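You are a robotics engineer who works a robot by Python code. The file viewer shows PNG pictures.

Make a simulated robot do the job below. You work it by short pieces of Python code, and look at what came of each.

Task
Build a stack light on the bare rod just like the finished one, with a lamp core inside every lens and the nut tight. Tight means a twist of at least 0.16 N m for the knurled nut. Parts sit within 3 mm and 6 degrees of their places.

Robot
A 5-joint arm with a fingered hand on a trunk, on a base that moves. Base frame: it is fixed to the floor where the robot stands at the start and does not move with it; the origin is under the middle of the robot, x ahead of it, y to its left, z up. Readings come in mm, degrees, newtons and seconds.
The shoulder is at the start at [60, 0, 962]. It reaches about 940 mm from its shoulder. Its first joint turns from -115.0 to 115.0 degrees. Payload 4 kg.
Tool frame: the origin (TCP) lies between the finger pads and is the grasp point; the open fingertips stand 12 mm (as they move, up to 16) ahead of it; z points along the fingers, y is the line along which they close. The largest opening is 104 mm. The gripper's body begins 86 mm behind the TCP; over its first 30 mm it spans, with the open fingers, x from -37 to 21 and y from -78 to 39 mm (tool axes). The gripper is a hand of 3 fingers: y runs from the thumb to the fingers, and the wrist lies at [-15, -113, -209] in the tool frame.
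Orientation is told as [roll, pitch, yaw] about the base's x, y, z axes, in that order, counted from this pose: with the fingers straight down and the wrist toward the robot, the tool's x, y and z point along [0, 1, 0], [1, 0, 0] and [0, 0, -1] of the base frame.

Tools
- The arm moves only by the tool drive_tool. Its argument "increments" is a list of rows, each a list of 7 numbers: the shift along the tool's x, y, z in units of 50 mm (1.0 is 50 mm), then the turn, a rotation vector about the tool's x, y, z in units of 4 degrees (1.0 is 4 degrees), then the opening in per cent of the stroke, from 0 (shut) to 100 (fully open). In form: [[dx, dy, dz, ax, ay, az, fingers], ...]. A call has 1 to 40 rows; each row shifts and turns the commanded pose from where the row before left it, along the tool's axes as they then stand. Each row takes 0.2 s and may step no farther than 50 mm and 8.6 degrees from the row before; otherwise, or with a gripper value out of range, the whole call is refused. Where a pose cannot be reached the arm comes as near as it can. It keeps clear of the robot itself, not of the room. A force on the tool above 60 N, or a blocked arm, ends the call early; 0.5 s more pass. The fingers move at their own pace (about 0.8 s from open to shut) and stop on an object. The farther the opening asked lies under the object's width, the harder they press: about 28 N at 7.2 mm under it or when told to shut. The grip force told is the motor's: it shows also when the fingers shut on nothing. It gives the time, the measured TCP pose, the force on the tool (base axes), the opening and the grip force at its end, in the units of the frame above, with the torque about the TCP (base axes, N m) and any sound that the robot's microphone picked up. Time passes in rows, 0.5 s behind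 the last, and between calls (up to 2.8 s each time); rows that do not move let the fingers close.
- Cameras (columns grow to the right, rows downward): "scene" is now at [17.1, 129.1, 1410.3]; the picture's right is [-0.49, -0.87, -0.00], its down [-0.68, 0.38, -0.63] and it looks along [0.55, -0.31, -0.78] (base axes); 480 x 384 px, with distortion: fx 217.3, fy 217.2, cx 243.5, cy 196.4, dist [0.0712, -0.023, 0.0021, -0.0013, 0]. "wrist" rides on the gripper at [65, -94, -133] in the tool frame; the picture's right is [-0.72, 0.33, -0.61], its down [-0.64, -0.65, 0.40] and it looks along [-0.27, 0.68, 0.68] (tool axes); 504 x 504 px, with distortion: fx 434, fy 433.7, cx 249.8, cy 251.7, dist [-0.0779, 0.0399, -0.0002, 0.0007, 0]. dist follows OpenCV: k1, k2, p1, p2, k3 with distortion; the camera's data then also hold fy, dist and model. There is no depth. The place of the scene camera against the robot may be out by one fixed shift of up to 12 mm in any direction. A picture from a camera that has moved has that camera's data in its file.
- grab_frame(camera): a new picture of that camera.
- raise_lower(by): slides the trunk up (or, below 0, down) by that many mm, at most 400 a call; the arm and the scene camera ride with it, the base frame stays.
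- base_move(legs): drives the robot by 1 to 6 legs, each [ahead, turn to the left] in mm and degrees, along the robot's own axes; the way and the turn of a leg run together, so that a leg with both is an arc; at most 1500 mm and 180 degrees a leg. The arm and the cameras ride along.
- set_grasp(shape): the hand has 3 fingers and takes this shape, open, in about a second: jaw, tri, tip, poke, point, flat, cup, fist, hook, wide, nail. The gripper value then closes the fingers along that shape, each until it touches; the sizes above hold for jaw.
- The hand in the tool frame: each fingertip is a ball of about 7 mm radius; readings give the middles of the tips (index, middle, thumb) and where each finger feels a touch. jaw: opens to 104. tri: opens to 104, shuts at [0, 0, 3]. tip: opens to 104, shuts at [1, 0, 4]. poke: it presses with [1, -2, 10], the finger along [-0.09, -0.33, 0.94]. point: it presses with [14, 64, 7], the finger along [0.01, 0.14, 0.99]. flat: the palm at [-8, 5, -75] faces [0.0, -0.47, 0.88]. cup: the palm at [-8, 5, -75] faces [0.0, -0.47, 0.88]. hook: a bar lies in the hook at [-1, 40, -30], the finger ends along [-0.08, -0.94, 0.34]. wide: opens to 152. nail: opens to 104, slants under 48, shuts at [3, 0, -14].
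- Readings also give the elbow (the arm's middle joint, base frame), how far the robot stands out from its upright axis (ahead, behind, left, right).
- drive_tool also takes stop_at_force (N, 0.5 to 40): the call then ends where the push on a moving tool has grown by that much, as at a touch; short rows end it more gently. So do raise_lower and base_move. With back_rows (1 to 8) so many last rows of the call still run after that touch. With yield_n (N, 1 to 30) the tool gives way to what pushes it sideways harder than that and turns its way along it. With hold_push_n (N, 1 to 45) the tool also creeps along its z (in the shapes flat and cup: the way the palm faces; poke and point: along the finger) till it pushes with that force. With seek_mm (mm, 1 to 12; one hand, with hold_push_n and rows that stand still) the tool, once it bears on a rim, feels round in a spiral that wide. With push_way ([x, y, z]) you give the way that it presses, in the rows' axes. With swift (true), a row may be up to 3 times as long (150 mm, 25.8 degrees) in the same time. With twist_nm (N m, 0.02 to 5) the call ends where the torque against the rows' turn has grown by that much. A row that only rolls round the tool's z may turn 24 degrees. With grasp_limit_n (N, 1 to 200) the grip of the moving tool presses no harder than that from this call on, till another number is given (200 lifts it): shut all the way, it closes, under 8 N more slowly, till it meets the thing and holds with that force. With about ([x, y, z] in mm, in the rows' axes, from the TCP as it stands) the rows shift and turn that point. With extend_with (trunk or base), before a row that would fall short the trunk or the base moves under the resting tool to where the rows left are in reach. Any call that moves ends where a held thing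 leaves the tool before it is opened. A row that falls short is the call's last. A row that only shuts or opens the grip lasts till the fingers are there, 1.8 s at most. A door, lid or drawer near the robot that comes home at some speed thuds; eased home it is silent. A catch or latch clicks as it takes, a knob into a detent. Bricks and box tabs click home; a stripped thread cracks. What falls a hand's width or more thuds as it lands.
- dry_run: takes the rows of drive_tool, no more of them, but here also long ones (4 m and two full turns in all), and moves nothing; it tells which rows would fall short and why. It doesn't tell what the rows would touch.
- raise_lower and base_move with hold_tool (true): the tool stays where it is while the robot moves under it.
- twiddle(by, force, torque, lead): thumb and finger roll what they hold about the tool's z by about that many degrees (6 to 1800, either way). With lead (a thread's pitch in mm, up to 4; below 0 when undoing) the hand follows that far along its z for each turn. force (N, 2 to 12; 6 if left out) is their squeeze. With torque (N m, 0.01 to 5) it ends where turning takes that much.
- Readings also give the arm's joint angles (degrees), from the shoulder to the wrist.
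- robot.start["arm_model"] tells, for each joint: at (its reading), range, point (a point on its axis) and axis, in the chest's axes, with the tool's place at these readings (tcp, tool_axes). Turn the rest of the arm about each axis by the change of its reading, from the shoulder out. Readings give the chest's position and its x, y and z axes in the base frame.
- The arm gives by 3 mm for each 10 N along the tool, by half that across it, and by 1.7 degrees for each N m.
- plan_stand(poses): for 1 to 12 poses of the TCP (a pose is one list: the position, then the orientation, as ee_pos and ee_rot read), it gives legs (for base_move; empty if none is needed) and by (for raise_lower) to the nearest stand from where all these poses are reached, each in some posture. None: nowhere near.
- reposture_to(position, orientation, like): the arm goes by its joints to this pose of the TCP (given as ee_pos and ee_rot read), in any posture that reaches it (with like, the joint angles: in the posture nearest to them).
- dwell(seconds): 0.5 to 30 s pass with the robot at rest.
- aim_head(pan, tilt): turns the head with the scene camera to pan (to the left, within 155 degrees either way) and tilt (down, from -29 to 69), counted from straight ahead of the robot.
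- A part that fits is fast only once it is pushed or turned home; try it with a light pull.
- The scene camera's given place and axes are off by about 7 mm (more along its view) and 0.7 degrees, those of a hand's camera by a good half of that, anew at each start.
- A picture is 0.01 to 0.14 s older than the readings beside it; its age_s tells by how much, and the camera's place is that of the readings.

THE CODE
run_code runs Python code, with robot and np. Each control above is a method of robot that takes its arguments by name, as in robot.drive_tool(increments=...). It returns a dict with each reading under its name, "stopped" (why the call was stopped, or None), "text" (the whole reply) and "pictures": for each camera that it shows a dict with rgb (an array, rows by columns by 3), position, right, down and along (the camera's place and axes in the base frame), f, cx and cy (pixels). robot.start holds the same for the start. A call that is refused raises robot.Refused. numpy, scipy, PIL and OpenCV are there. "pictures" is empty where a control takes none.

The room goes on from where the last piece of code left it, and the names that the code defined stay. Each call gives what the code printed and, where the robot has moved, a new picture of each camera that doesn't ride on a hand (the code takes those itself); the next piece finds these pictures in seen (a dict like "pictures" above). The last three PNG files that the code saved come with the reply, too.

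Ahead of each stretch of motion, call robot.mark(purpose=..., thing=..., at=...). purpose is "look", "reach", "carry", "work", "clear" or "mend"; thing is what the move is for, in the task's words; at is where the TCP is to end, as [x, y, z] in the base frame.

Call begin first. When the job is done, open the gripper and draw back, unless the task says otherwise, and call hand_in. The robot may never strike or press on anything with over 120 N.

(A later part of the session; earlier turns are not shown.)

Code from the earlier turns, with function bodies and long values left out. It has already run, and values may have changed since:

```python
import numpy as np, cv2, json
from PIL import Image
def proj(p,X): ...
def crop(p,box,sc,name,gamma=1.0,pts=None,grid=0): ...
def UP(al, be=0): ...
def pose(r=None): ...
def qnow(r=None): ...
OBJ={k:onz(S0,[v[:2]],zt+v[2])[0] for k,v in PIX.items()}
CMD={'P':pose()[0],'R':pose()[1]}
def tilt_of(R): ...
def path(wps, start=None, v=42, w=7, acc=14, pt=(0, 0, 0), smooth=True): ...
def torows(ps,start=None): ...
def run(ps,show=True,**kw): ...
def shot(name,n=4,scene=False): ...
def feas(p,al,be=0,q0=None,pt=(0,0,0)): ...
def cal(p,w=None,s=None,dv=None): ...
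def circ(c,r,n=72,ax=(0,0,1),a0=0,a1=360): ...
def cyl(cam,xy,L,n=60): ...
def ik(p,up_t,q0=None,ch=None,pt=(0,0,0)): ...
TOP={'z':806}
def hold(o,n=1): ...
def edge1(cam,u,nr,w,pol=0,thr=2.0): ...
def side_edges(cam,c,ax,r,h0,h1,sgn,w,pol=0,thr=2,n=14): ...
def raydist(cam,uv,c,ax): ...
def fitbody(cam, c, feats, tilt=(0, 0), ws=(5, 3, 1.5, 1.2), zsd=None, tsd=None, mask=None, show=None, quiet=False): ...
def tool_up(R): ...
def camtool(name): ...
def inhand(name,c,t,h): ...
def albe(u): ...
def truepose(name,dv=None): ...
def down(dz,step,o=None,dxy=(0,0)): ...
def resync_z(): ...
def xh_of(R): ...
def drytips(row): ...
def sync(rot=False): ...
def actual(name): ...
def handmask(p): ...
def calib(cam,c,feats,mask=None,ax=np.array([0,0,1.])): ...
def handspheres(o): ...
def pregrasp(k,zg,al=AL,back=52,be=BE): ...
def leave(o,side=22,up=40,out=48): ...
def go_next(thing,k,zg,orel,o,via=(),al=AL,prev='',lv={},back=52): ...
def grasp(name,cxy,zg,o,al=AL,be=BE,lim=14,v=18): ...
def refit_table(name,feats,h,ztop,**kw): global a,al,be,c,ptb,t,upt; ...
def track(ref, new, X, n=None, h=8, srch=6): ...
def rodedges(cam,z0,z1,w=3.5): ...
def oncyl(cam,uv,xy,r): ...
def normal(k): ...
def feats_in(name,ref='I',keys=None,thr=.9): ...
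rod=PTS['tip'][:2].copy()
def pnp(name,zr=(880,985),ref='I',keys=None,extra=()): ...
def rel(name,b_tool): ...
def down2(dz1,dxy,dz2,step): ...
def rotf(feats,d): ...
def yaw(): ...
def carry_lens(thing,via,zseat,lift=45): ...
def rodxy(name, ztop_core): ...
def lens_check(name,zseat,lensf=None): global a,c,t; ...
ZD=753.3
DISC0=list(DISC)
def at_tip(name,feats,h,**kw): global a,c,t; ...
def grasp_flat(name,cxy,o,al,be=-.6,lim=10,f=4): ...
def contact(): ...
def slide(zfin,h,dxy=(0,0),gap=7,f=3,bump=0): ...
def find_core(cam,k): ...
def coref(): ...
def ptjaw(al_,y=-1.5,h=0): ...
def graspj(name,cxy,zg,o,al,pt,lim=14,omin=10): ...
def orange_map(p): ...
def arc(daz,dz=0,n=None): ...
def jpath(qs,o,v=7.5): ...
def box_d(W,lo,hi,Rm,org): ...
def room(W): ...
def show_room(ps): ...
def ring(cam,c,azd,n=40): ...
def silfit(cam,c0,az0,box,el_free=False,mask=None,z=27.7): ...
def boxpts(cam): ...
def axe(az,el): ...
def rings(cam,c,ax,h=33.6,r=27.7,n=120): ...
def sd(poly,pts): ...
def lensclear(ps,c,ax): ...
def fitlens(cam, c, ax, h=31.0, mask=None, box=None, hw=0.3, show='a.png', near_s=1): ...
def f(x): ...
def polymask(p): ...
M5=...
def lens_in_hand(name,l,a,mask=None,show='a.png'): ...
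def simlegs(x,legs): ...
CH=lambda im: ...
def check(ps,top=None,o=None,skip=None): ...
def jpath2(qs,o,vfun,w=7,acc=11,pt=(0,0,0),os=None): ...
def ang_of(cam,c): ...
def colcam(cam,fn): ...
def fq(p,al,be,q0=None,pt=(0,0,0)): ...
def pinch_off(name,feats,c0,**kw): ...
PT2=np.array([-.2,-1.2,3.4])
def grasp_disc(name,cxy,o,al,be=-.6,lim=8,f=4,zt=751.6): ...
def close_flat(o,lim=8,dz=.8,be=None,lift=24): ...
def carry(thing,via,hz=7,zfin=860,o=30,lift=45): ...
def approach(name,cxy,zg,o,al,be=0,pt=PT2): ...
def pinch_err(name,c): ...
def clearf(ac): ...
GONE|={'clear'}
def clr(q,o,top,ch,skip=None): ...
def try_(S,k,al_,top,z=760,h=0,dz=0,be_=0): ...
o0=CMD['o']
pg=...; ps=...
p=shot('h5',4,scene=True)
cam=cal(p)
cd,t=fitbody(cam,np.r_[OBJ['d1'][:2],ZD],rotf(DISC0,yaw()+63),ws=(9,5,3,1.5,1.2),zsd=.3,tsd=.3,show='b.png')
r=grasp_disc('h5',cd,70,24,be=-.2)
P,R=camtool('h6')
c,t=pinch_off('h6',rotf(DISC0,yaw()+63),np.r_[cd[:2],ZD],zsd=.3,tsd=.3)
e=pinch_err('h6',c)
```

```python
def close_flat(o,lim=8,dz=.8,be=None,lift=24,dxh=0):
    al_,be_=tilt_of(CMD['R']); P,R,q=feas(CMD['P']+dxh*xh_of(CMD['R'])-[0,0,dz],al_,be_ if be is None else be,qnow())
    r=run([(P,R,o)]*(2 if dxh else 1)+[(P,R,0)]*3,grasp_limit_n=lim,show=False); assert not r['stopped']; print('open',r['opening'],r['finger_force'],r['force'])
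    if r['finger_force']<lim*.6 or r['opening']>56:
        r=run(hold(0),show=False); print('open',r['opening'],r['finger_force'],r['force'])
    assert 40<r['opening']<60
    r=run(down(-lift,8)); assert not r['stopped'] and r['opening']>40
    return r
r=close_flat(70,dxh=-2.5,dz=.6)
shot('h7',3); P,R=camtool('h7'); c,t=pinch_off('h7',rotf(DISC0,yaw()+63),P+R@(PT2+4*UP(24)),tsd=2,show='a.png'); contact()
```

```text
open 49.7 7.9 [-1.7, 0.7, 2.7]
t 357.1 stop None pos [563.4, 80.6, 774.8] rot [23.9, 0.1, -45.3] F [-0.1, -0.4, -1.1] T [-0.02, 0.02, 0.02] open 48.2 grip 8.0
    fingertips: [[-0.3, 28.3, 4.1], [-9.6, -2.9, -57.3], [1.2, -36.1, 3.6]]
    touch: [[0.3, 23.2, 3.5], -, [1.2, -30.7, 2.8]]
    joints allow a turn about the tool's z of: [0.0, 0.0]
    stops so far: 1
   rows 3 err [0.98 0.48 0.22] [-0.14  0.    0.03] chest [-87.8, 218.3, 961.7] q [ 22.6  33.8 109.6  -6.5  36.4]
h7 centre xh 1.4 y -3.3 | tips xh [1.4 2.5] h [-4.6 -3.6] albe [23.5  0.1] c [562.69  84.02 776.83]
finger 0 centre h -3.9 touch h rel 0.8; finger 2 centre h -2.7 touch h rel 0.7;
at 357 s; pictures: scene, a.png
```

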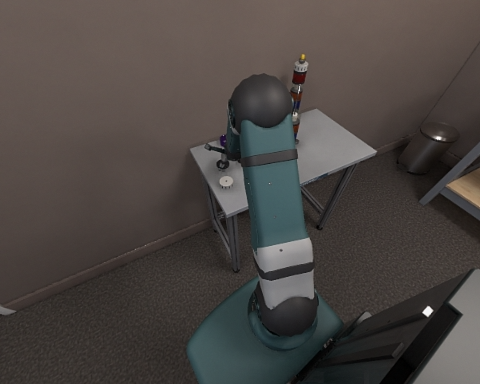

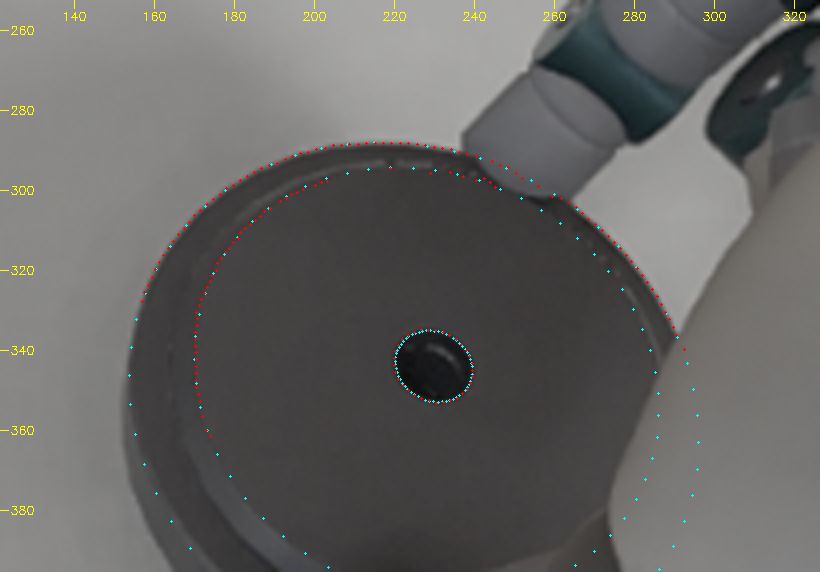

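```python
GONE|={'d1'}
ptb,upt=inhand('h7',c,t,13.7); al,be=albe(upt); print(ptb,al,be)
ps=carry('black disc (fourth)',[(545,30,880),(520,-60,1010),(503,-145,1068)],zfin=961.7,o=50,lift=30)
r=run(ps); assert not r['stopped']
off=at_tip('h8',rotf(DISC0,yaw()+63),13.7,tsd=2)
```

```text
[-3.91 -3.3  12.47] 23.501984440025208 0.060792944710537124
clear rod [181, 178, 164, 144, 132, 125, 108, 94, 78, 62, 36, 21, 29, 22] model 181.0 wall 168.0 {}
[(101, 2), (63, 17), (28, 17), (5, 16), (1, 7)] 14
t 360.2 stop None pos [490.4, -209.8, 1069.6] rot [23.6, 0.2, -70.7] F [-0.2, 0.1, -0.3] T [0.0, 0.02, 0.01] open 48.1 grip 8.0
    fingertips: [[-0.3, 28.3, 4.1], [-9.6, -2.9, -57.3], [1.2, -36.1, 3.6]]
    touch: [[-0.1, 23.5, 4.2], -, [0.7, -31.0, 2.5]]
    joints allow a turn about the tool's z of: [0.0, 0.0]
    stops so far: 1
   rows 14 err [-1.46  0.54 -1.11] [ 0.28 -0.01 -0.14] chest [-87.9, 218.2, 961.7] q [48.5 24.3 71.6 41.3 35.9]
fit c [ 490.56 -205.22 1072.09] tilt [ 0.23 -0.41] sd [0.06 0.09 0.16 0.1  0.11] n [33, 79, 59] res 0.046
pnp 10 [] dv [ 0.99 -0.42 -1.2  -0.22  0.02  0.1 ] res 0.17
in hand [-3.83 -3.32 12.45] [23.5  0.3] was [-3.91 -3.3  12.47] OFFSET [-1.44 -0.16  6.96] true-cmd [-0.19  0.79 -0.29]
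at 360 s; pictures: scene, b.png, a.png
```

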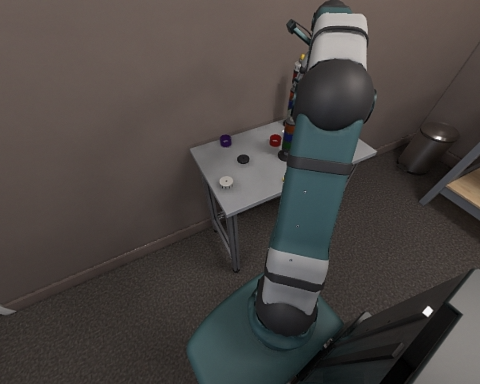

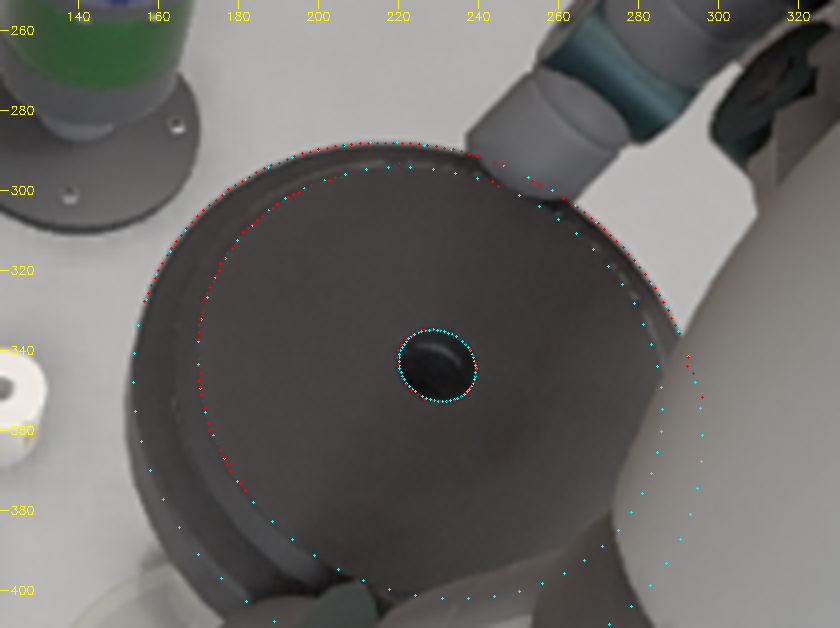

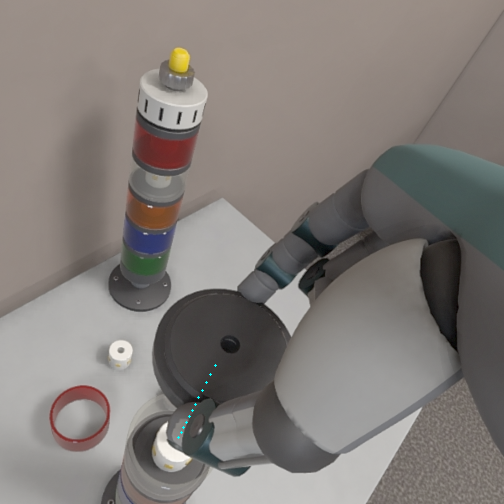

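```python
r=run(down2(5,np.array([1.7,0.]),23,3.5),stop_at_force=3)
if r['stopped']: sync()
p=shot('h9',3); P,R=camtool('h9'); cam=cal(p)
c,t=fitbody(cam,P+R@(ptb+13.7*upt),rotf(DISC0,yaw()+63)[1:],tsd=2,show='b.png'); a=inhand('h9',c,t,13.7); print(a,albe(a[1]))
```

```text
t 362.5 stop stopped in row 9: the force on the tool changed by as much as was asked; the commanded pose now lies on the row's line, as far along as the tool got pos [494.0, -210.7, 1050.3] rot [23.5, 0.1, -70.6] F [-0.8, 1.2, 0.5] T [0.03, 0.01, 0.02] open 48.1 grip 8.1
    fingertips: [[-0.2, 27.1, 4.5], [-9.6, -2.9, -57.3], [1.9, -36.9, 2.6]]
    touch: [[-0.3, 23.0, 3.7], -, [2.2, -30.8, 3.0]]
    joints allow a turn about the tool's z of: [0.0, 0.0]
    stops so far: 1
    stopped in row 9: the force on the tool changed by as much as was asked; the commanded pose now lies on the row's line, as far along as the tool got
   rows 9 err [ 0.44 -0.36  7.59] [ 0.15  0.06 -0.16] chest [-88.0, 218.3, 961.7] q [48.3 24.8 74.  38.3 36. ]
fit c [ 494.08 -206.   1052.31] tilt [ 0.04 -0.88] sd [0.15 0.21 0.35 0.19 0.18] n [82, 62] res 0.055
(array([-3.57, -3.66, 12.29]), array([ 0.39,  0.01, -0.92])) (np.float64(23.13683608364997), np.float64(0.6892600097086714))
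at 362 s; pictures: scene, b.png
```

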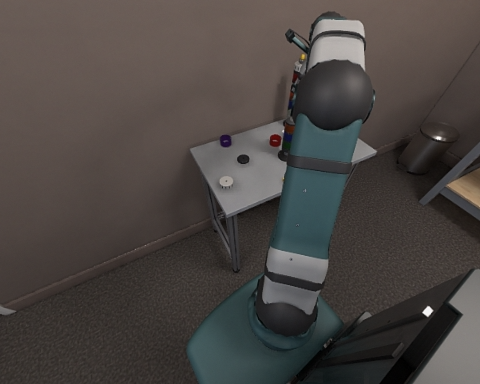

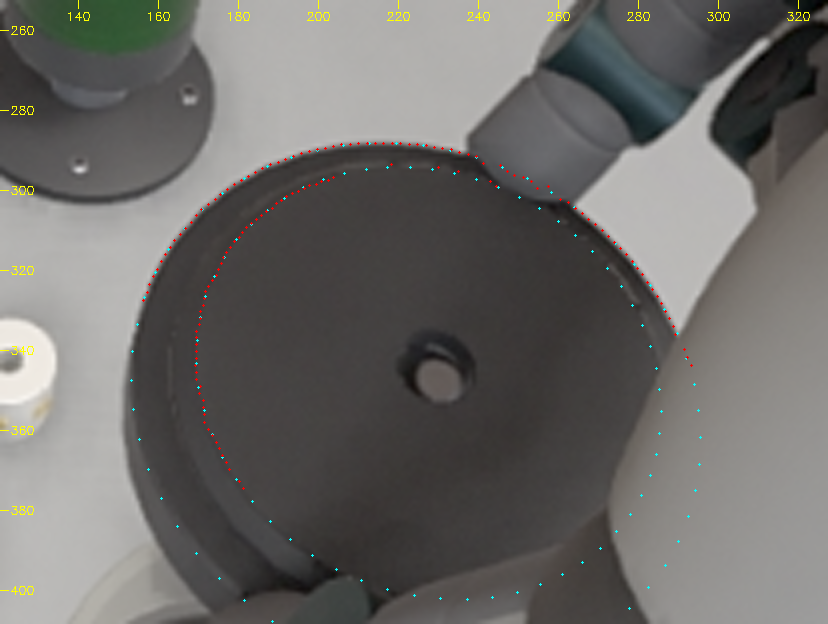

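```python
ptb,upt=a
r=slide(961.7,7,dxy=(-.7,1.0))
p=shot('i1',3); P,R=camtool('i1'); cam=cal(p)
c,t=fitbody(cam,P+R@(ptb+13.7*upt),rotf(DISC0,yaw()+63)[1:],tsd=2,show='b.png')
crop(p,(0,200,304,504),3,'a.png',.6,grid=50)
```

```text
t 364.1 stop None pos [493.4, -209.5, 967.4] rot [23.5, 0.1, -70.6] F [0.7, -1.0, -0.6] T [0.03, 0.01, -0.02] open 48.1 grip 7.5
    fingertips: [[-0.2, 28.3, 3.7], [-9.6, -2.9, -57.3], [1.4, -36.3, 2.6]]
    touch: [[-0.5, 23.6, 4.4], -, [0.8, -30.5, 3.3]]
    joints allow a turn about the tool's z of: [0.0, 0.0]
    stops so far: 1
   rows 5 err [ 0.07 -0.16 -1.3 ] [ 0.15  0.06 -0.21] chest [-87.9, 218.3, 961.7] q [48.3 27.1 84.1 25.9 36. ]
t 366.0 stop stopped in row 7: the force on the tool changed by as much as was asked; the commanded pose now lies on the row's line, as far along as the tool got pos [493.5, -209.3, 960.1] rot [23.6, 0.1, -70.6] F [-0.8, 0.1, 1.1] T [-0.02, -0.03, 0.02] open 48.2 grip 8.6
    fingertips: [[-0.2, 28.3, 3.7], [-9.6, -2.9, -57.3], [1.4, -36.3, 2.6]]
    touch: [[-0.3, 22.2, 3.9], -, [1.0, -31.0, 3.3]]
    joints allow a turn about the tool's z of: [0.0, 0.0]
    stops so far: 1
    stopped in row 7: the force on the tool changed by as much as was asked; the commanded pose now lies on the row's line, as far along as the tool got
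   rows 7 err [0.17 0.04 5.4 ] [ 0.18 -0.04 -0.2 ] chest [-88.0, 218.3, 961.7] q [48.3 27.5 84.8 24.9 36. ]
seated at 960.1 expected 961.7
fit c [ 494.57 -205.74  960.69] tilt [-0.08 -0.16] sd [0.15 0.22 0.35 0.19 0.18] n [75, 58] res 0.041
at 366 s; pictures: scene, b.png, a.png
```

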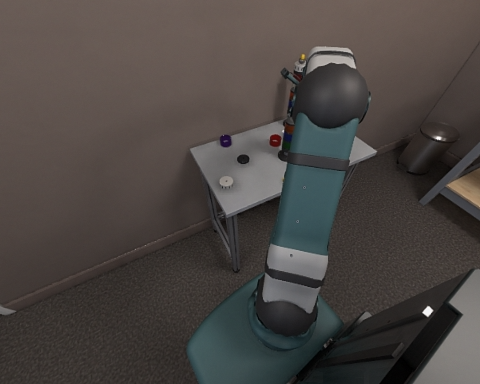

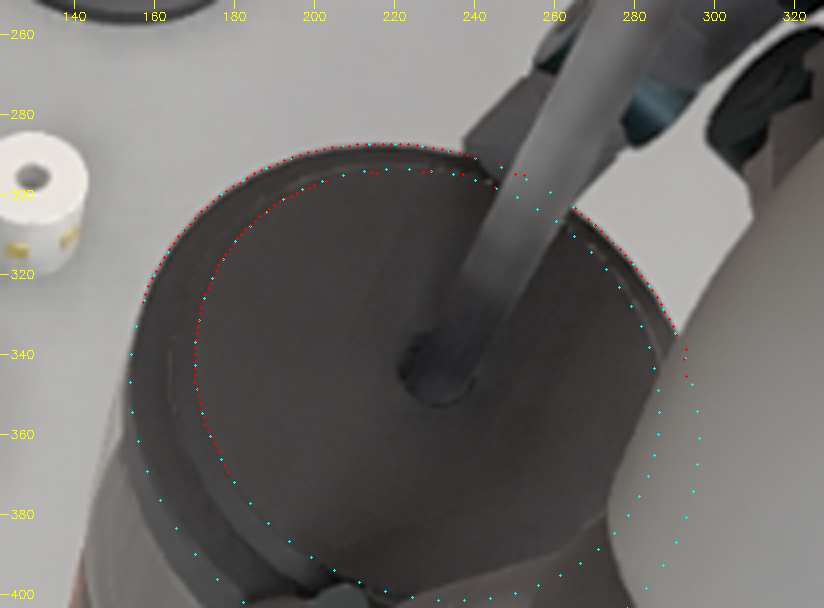

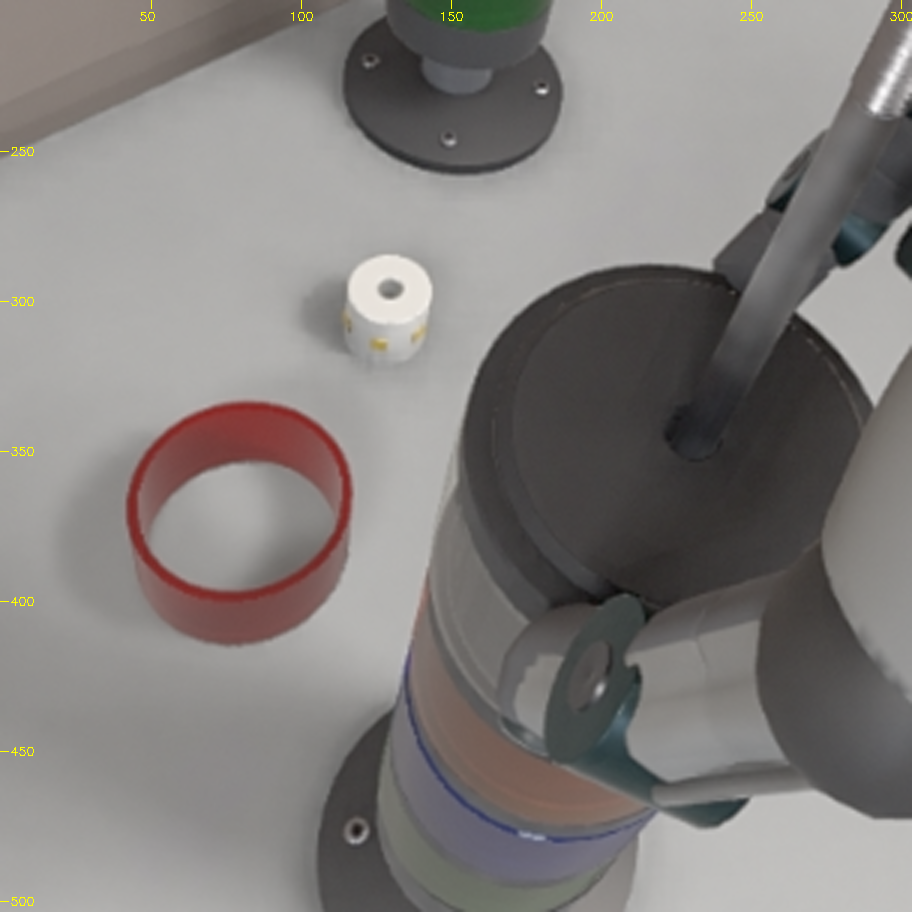

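```python
TOP['z']=962
c0=np.r_[594.3,-211,772.7]; ac=ang_of(cam,c0)
camr=colcam(cam,lambda im:(im[...,0]-im[...,1])/(im.sum(2)+30)*400)
cr,t=fitbody(camr,c0,[('c',0,27.7,ac+95,ac+265,-1),('c',0,24.9,ac-50,ac+50,1),('c',-30.8,27.7,ac-70,ac+70,-1)],ws=(4,2.5,1.5,1.2),zsd=.2,tsd=.2,show='b.png')
print(cr+actual('i1')-P)
OBJ['red'][:2]=cr[:2]
ALR=-45
Pg,Rg,qg=feas((*cr[:2],760),ALR,0,np.array([35,40,90,-20,-60.]),PT2); print(Pg,Rg,qg)
pg=Pg-52*Rg[:,2]; s0=CMD['P'].copy(); xh=xh_of(CMD['R']); z0=CMD['R'][:,2]
q=qnow(); qs=[]
for p_,a_ in[(s0-z0*35,23),(s0-z0*60+[0,0,38],17),((500,-185,1092),0),((560,-135,1030),-24),((590,-135,900),-41),(pg+[0,4,25],ALR),(pg,ALR)]:
    q=feas(p_,a_,0,q)[2]; qs.append(q)
CMD['o']=74
ps=jpath2(qs,74,lambda p:42 if p[2]>850 else 28,os=[74,74,74,72,70,70,70]); CMD['o']=0
check(ps,skip='red'); print(len(ps),pg)
for a_ in(-40,-45,-50):
    for o in(64,70): print(a_,o,clr(feas((*cr[:2],760),a_,0,qg,PT2)[2],o*1.04+2,962,None,'red'))
```

```text
fit c [ 595.35 -211.79  769.91] tilt [-0.81  0.86] sd [0.05 0.05 0.15 0.08 0.07] n [90, 62, 90] res 0.116
[ 594.99 -211.91  770.02]
[ 596.09 -209.07  762.26] [[-0.12  0.98  0.12]
 [ 0.7   0.18 -0.7 ]
 [-0.71  0.   -0.71]] [ 38.78  53.76  78.61  -7.99 -58.96]
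clear rod [6, 20, 34, 40, 41, 41, 42, 44, 48, 55, 56, 55, 57, 61, 63, 48, 42, 43, 41, 30, 24, 22, 22] model 172.0 wall 118.0 {}
23 [ 589.63 -172.88  799.03]
-40 64 (8, 120, 60, 9)
-40 70 (8, 120, 59, 9)
-45 64 (9, 123, 58, 9)
-45 70 (9, 122, 57, 9)
-50 64 (10, 124, 57, 9)
-50 70 (9, 124, 56, 9)
at 366 s; pictures: b.png
```

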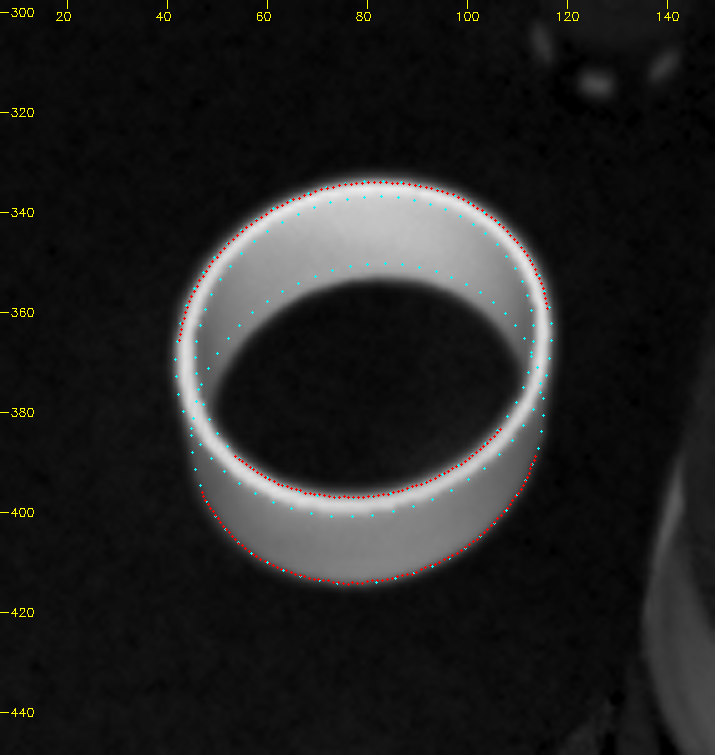

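```python
robot.mark(purpose='clear',thing='black disc (fourth)',at=[float(v) for v in s0-z0*60+[0,0,38]])
r=run(hold(74,1),show=False); assert not r['stopped']
robot.mark(purpose='reach',thing='red lens',at=[float(v) for v in Pg])
r=run(ps); assert not r['stopped']
p=shot('i2',4,scene=True); cam=cal(p)
crop(p,(0,0,504,504),2,'a.png',.7,grid=50,pts=np.vstack([proj(cam,circ(np.r_[cr[:2],772.5],27.7,40)),cyl(cam,rod,[(838,28),(798,28)],40)]))
c0=np.r_[594.5,-211,772.5]; ac=ang_of(cam,c0); camr=colcam(cam,lambda im:(im[...,0]-im[...,1])/(im.sum(2)+30)*400)
print(camtool('i2')[0]-CMD['P'],actual('i2')-CMD['P'])
```

```text
t 372.2 stop None pos [589.7, -172.7, 798.0] rot [-45.1, 0.1, 12.1] F [0.2, 0.2, -1.3] T [-0.02, -0.01, 0.01] open 76.0 grip 0.0
    fingertips: [[0.6, 42.7, 4.5], [-9.2, -4.6, -47.3], [-0.4, -45.4, 3.0]]
    joints allow a turn about the tool's z of: [0.0, 0.0]
    stops so far: 1
   rows 23 err [ 0.07  0.18 -1.03] [-0.12  0.08 -0.1 ] chest [-87.9, 218.3, 961.7] q [ 36.7  46.3  86.4  -8.3 -59.1]
[-0.9   0.11 -2.08] [-0.42  0.14 -1.56]
at 372 s; pictures: scene, a.png
```

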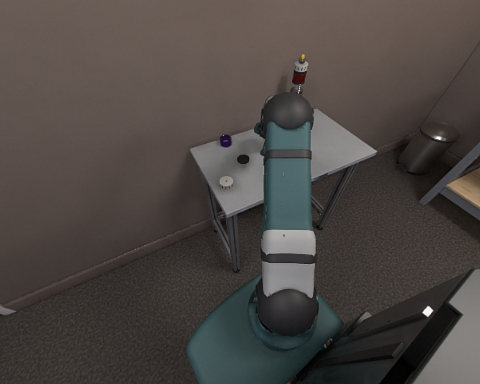

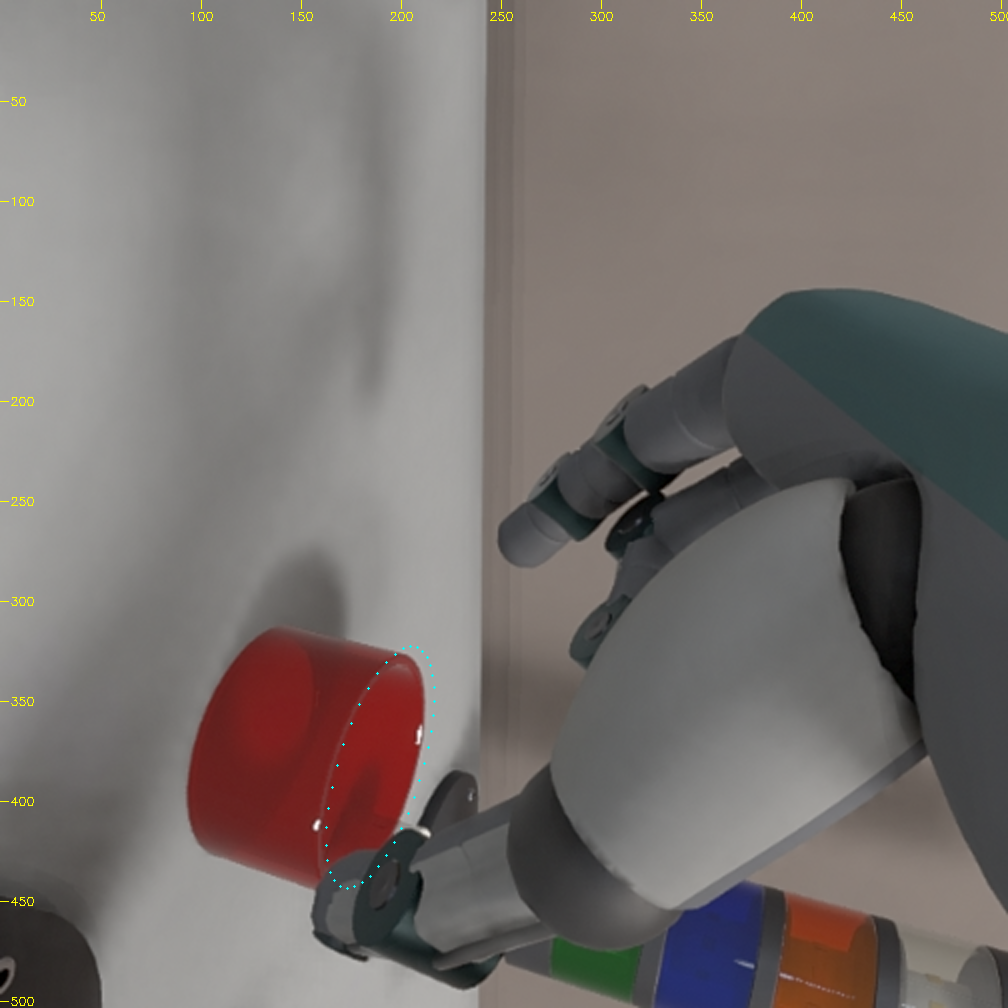

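```python
CH=lambda im:(im[...,0]-im[...,1])/(im.sum(2)+30)*400
Mt=polymask([(150,445),(160,424),(185,414),(200,403),(215,403),(250,385),(504,385),(504,504),(150,504)])|polymask([(203,358),(214,358),(214,376),(203,376)])
cm,axr=fitlens(cam,np.r_[593.5,-211,756],np.array([0,0,1.]),h=30.8,hw=2,mask=Mt)
cr=cm+15.4*axr
c_,t_=fitbody(camr,cr,[('c',0,27.7,ac+110,ac+250,-1),('c',-30.8,27.7,ac-80,ac+80,-1),('s',27.7,-28,-3,1,-1),('s',27.7,-28,-3,-1,-1)],ws=(2.5,1.5,1.2),tsd=.2,mask=Mt,show='b.png')
print(cr,c_)
```

```text
c [ 594.81 -215.12  753.98] ax [0.   0.01 1.  ] az 85.6 el 89.3 h 30.8 res 0.21
fit c [ 594.36 -214.3   769.83] tilt [0.3  0.16] sd [0.05 0.08 0.05 0.06 0.05] n [39, 87, 11, 11] res 0.053
[ 594.83 -214.94  769.37] [ 594.36 -214.3   769.83]
at 372 s; pictures: a.png, b.png
```

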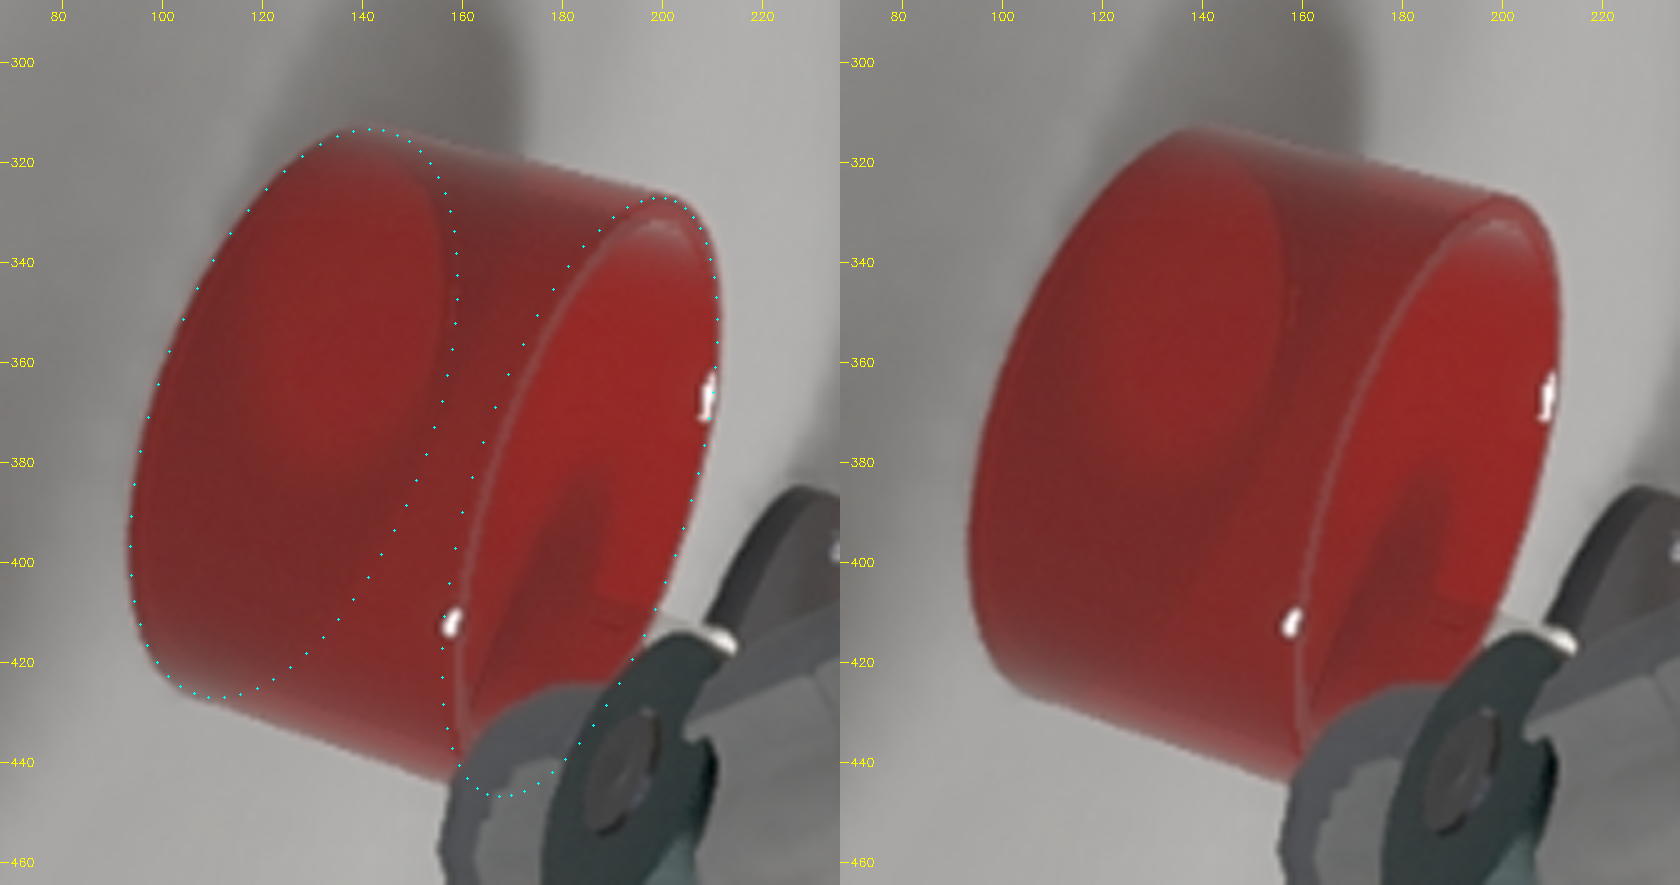

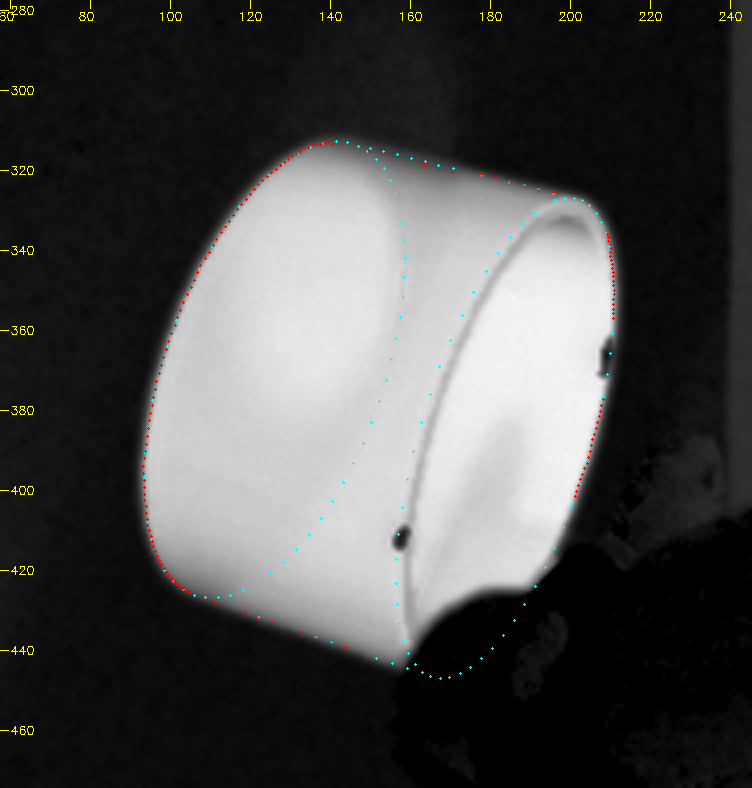

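```python
RF=lambda ac:[('c',0,27.7,ac+110,ac+250,1),('c',-30.8,27.7,ac-80,ac+80,1),('s',27.7,-28,-3,1,1),('s',27.7,-28,-3,-1,1)]
c_,t_=fitbody(cam,c_,RF(ac),ws=(2.5,1.5,1.2),tsd=.2,mask=Mt,show='b.png')
camg=colcam(cam,lambda im:im[...,1]*2)
c_,t_=fitbody(camg,c_,RF(ac),ws=(2.5,1.5,1.2),tsd=.2,mask=Mt,show='a.png')
```

```text
fit c [ 593.11 -212.77  770.82] tilt [0.09 0.3 ] sd [0.06 0.08 0.05 0.07 0.05] n [39, 86, 11, 8] res 0.07
fit c [ 593.13 -212.8   770.81] tilt [0.09 0.3 ] sd [0.06 0.08 0.05 0.07 0.05] n [39, 86, 11, 8] res 0.066
at 372 s; pictures: b.png, a.png
```

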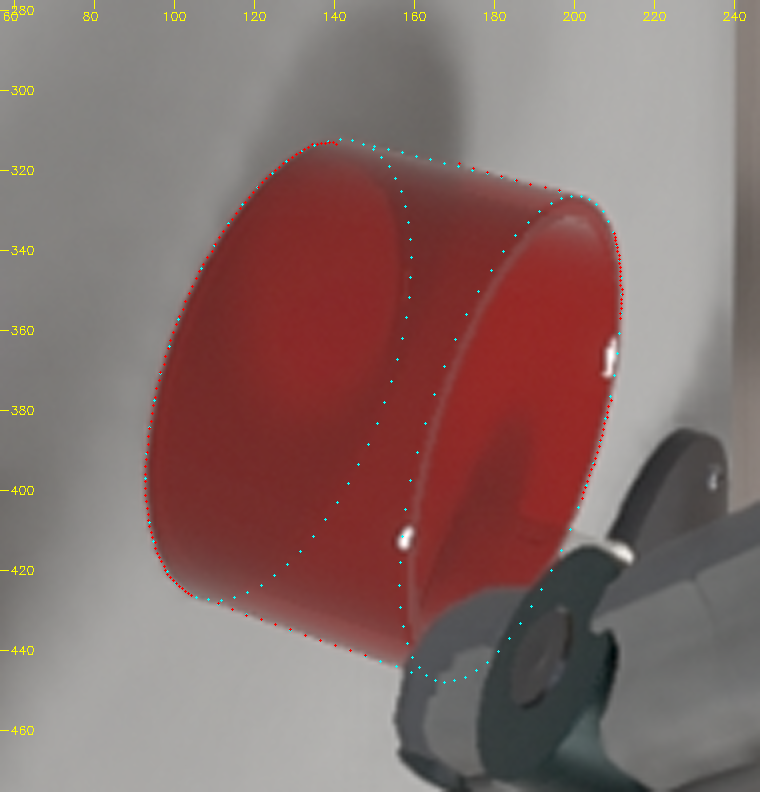

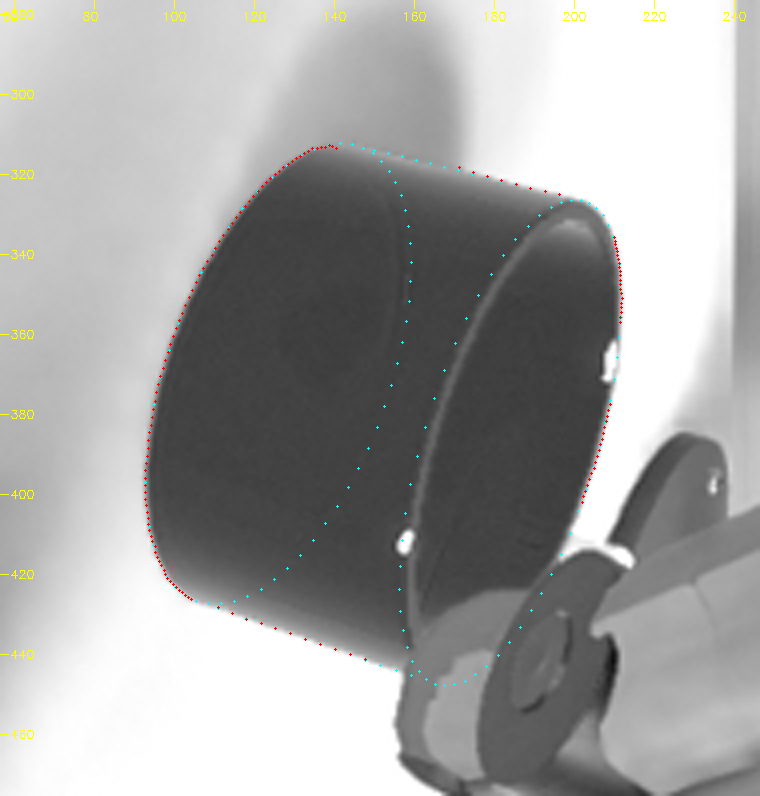

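```python
cr=np.array([593.3,-212.8,770.8]); e=camtool('i2')[0]-CMD['P']
ps=path([(cr[0]-e[0],cr[1]-e[1],760.5,ALR,0,68,14)],pt=PT2,acc=9); check(ps,skip='red')
r=run(ps,stop_at_force=4); assert not r['stopped']
p=shot('i3',4); cam=cal(p); P,R=camtool('i3'); ac=ang_of(cam,cr)
crop(p,(100,220,400,504),3,'a.png',.7,grid=20,pts=cyl(cam,cr[:2],[(771,27.7),(740.2,27.7)],40))
```

```text
clear rod [21, 19, 15, 12, 8] model 135.0 wall 115.0 {}
t 374.8 stop None pos [594.1, -209.3, 761.0] rot [-45.0, 0.3, 10.0] F [0.0, 0.0, -0.8] T [-0.01, 0.02, 0.0] open 74.0 grip 0.1
    fingertips: [[0.1, 42.0, 4.0], [-9.2, -4.6, -47.3], [0.1, -43.1, 2.9]]
    joints allow a turn about the tool's z of: [0.0, 0.0]
    stops so far: 1
   rows 5 err [-0.84  0.9  -1.76] [-0.05  0.3   0.01] chest [-87.9, 218.3, 961.7] q [ 38.9  53.8  78.4  -7.7 -59.1]
at 375 s; pictures: scene, a.png
```

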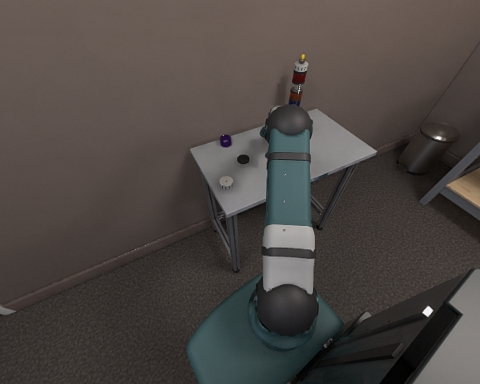

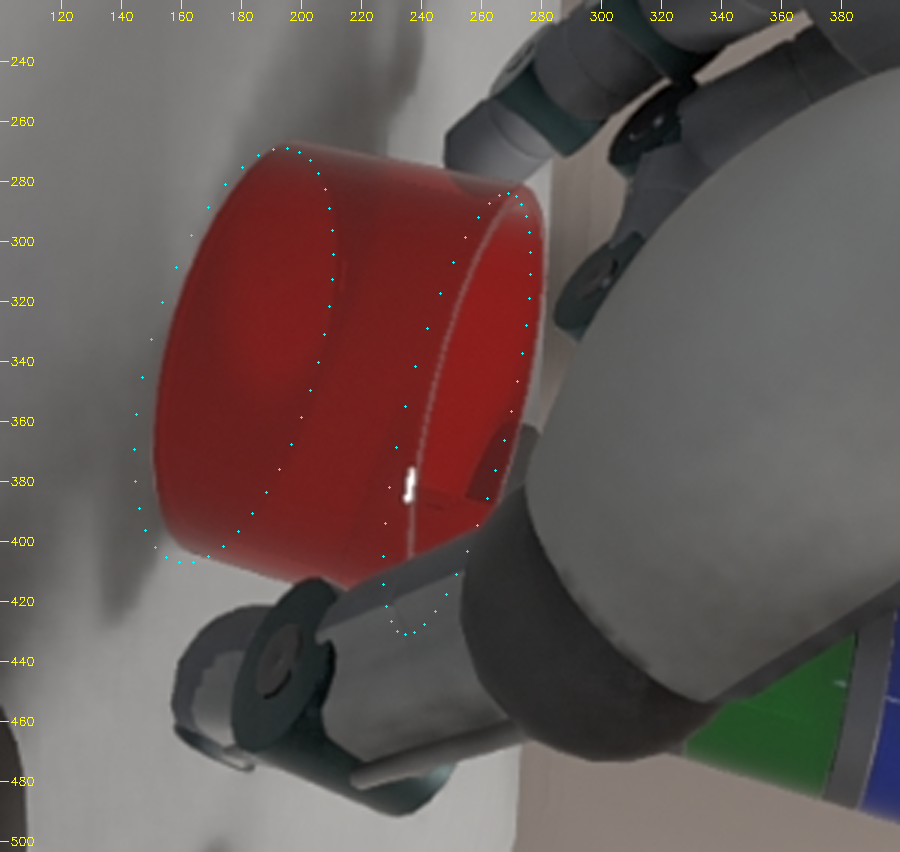

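```python
Mq=polymask([(150,445),(185,418),(205,408),(218,410),(255,392),(268,375),(270,358),(284,358),(300,305),(504,305),(504,504),(150,504)])|polymask([(243,262),(285,262),(285,290),(243,290)])
c,t=fitbody(cam,np.r_[594,-212.8,772.7],RF(ac),ws=(5,3,1.5,1.2),tsd=.2,mask=Mq,show='b.png')
e=pinch_err('i3',c); print('tips below top',c[2]-(P+R@PT2)[2])
if abs(e)<1.8:
    r=run(hold(0),grasp_limit_n=5); assert not r['stopped'] and 45<r['opening']<62
    p=shot('i4',4); cam=cal(p); P,R=camtool('i4')
    c,t=fitbody(cam,c,RF(ac),ws=(5,3,1.5,1.2),tsd=.4,mask=Mq|M5,show='a.png'); pinch_err('i4',c)
```

```text
fit c [ 595.28 -212.59  772.37] tilt [0.18 0.71] sd [0.07 0.09 0.05 0.06 0.07] n [43, 89, 6, 5] res 0.103
centre off the pinch line -0.15 y -1.4
tips below top 12.381997704505125
t 376.7 stop None pos [594.1, -209.3, 761.2] rot [-45.0, 0.3, 10.1] F [0.4, -0.7, 0.0] T [-0.01, 0.03, 0.02] open 49.6 grip 5.4
    mean force: [0.11, -0.11, 0.06]
    fingertips: [[-0.4, 29.4, 4.3], [-8.2, -3.1, -50.8], [-0.3, -35.4, 3.1]]
    touch: [[0.3, 25.0, 4.0], -, [-0.3, -28.9, 3.5]]
    joints allow a turn about the tool's z of: [0.0, 0.0]
    stops so far: 1
   rows 1 err [-0.84  0.9  -1.56] [-0.05  0.3   0.11] chest [-87.9, 218.3, 961.7] q [ 38.9  53.8  78.4  -7.7 -59.1]
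fit c [ 594.2  -211.94  772.14] tilt [-0.11  0.04] sd [0.07 0.08 0.05 0.07 0.05] n [49, 84, 1, 4] res 0.095
centre off the pinch line 0.68 y -2.3
at 377 s; pictures: scene, b.png, a.png
```

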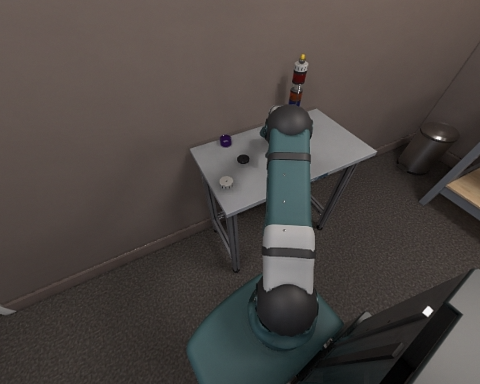

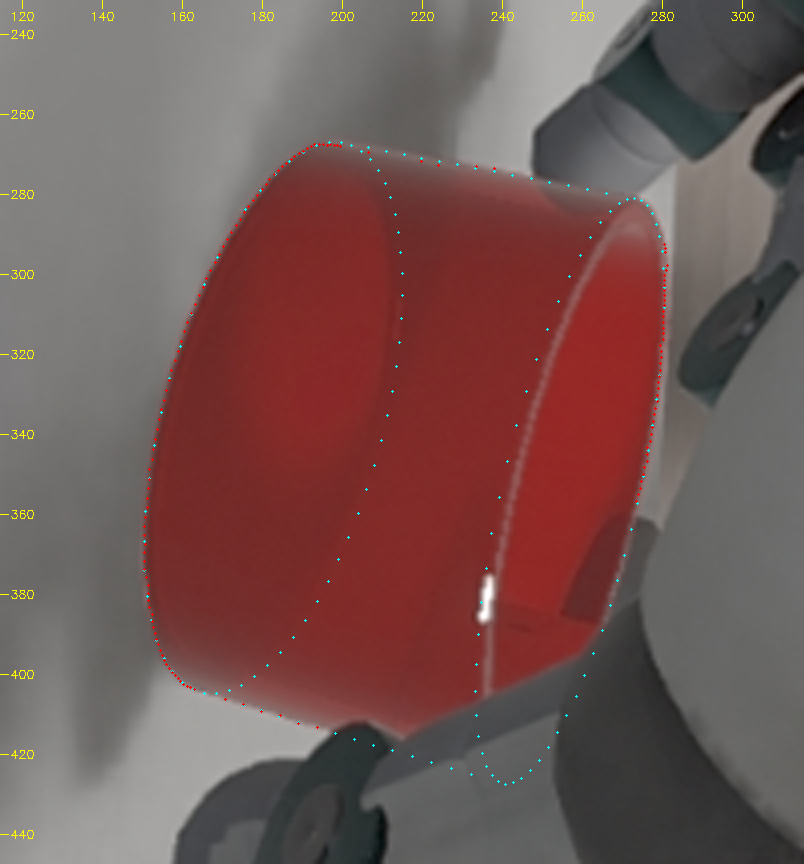

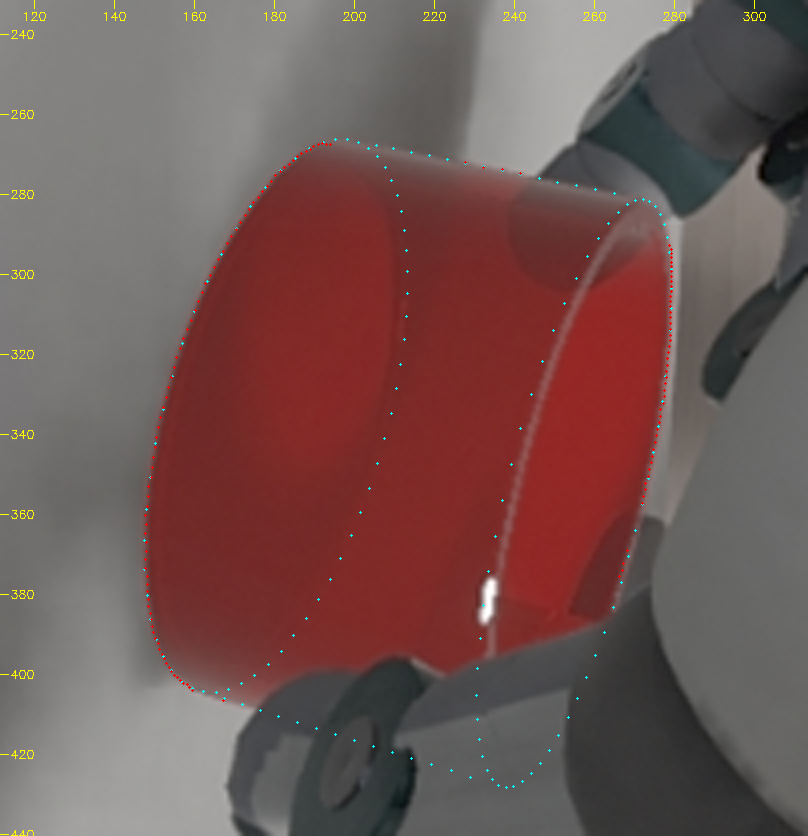

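```python
ptb,upt=inhand('i4',c,t,33); al,be=albe(upt); print(ptb,al,be); zpick=pose()[0][2]
GONE|={'red'}
def path(wps,start=None,v=42,w=7,acc=14,pt=(0,0,0),smooth=True,_p=path):
    return _p(wps,start,v,w,acc,pt,smooth)
ps=carry_lens('red lens',[(606,-185,850),(598,-165,985),(560,-172,1064)],958.6+3,lift=30); print(len(ps))
q=qnow(); Q=[]
for P_,R_,o_ in ps: q,e=ik(P_,R_.T@[0,0,1.],q); Q.append(q)
print(np.array(Q).round(0)[::3]); print(robot.dry_run(increments=torows(ps))['text'][:100])
```

```text
[15.13 -2.18 17.78] -45.017264218915756 -0.27002153853051447
lens dist/height [(85, 6), (67, 14), (48, 16), (29, 16), (11, 13), (1, 0), (1, -21)]
clear rod [9, 11, 19, 32, 40, 46, 49, 66, 58, 50, 41, 32, 29, 29, 25, 20, 16, 13, 13] model 137.0 wall 109.0 {}
19
[[ 39.  53.  79.  -7. -59.]
 [ 37.  44.  79.   1. -59.]
 [ 36.  34.  77.  14. -59.]
 [ 37.  26.  71.  27. -59.]
 [ 41.  21.  78.  26. -59.]
 [ 43.  19.  86.  19. -59.]
 [ 43.  22.  92.  11. -59.]]
every row is in reach
fingertips at the last pose, as now bent (base frame): [[524.0, -205.0, 991.0]
at 377 s; pictures: scene
```

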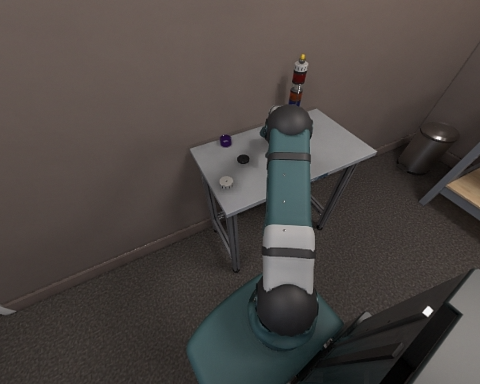

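```python
r=run(ps); assert not r['stopped']
p=shot('i5',4); cam=cal(p); P,R=camtool('i5')
ct=P+R@(ptb+33*upt); ac=ang_of(cam,ct)
pts=np.vstack([proj(cam,circ(ct,27.7,40,R@upt)),proj(cam,circ(ct-30.8*R@upt,27.7,40,R@upt)),cyl(cam,rod,[(957.8,28),(951.5,28)],40)])
Image.fromarray(np.hstack([crop(p,(70,230,320,450),3,None,.6,grid=20,pts=pts),crop(p,(70,230,320,450),3,None,.6,grid=20)])).save('a.png')
crop(p,(0,0,504,504),2,'c.png',.7)
print(ct,P+R@ptb,actual('i5')-P)
```

```text
t 380.9 stop None pos [493.1, -206.1, 991.6] rot [-44.9, 0.4, 5.5] F [1.0, 0.2, 0.5] T [0.02, 0.02, 0.04] open 48.8 grip 5.3
    fingertips: [[-0.4, 29.4, 4.3], [-9.1, -3.4, -57.9], [0.3, -34.8, 2.9]]
    touch: [[0.2, 25.6, 4.2], -, [0.1, -29.3, 3.2]]
    joints allow a turn about the tool's z of: [0.0, 0.0]
    stops so far: 1
   rows 19 err [-1.06 -1.42 -2.26] [ 0.1   0.14 -0.34] chest [-87.9, 218.2, 961.7] q [ 43.4  21.7  92.5  10.4 -59.2]
[ 490.77 -208.21 1003.91] [ 490.83 -208.27  970.91] [ 0.11  0.02 -1.29]
at 381 s; pictures: scene, a.png, c.png
```

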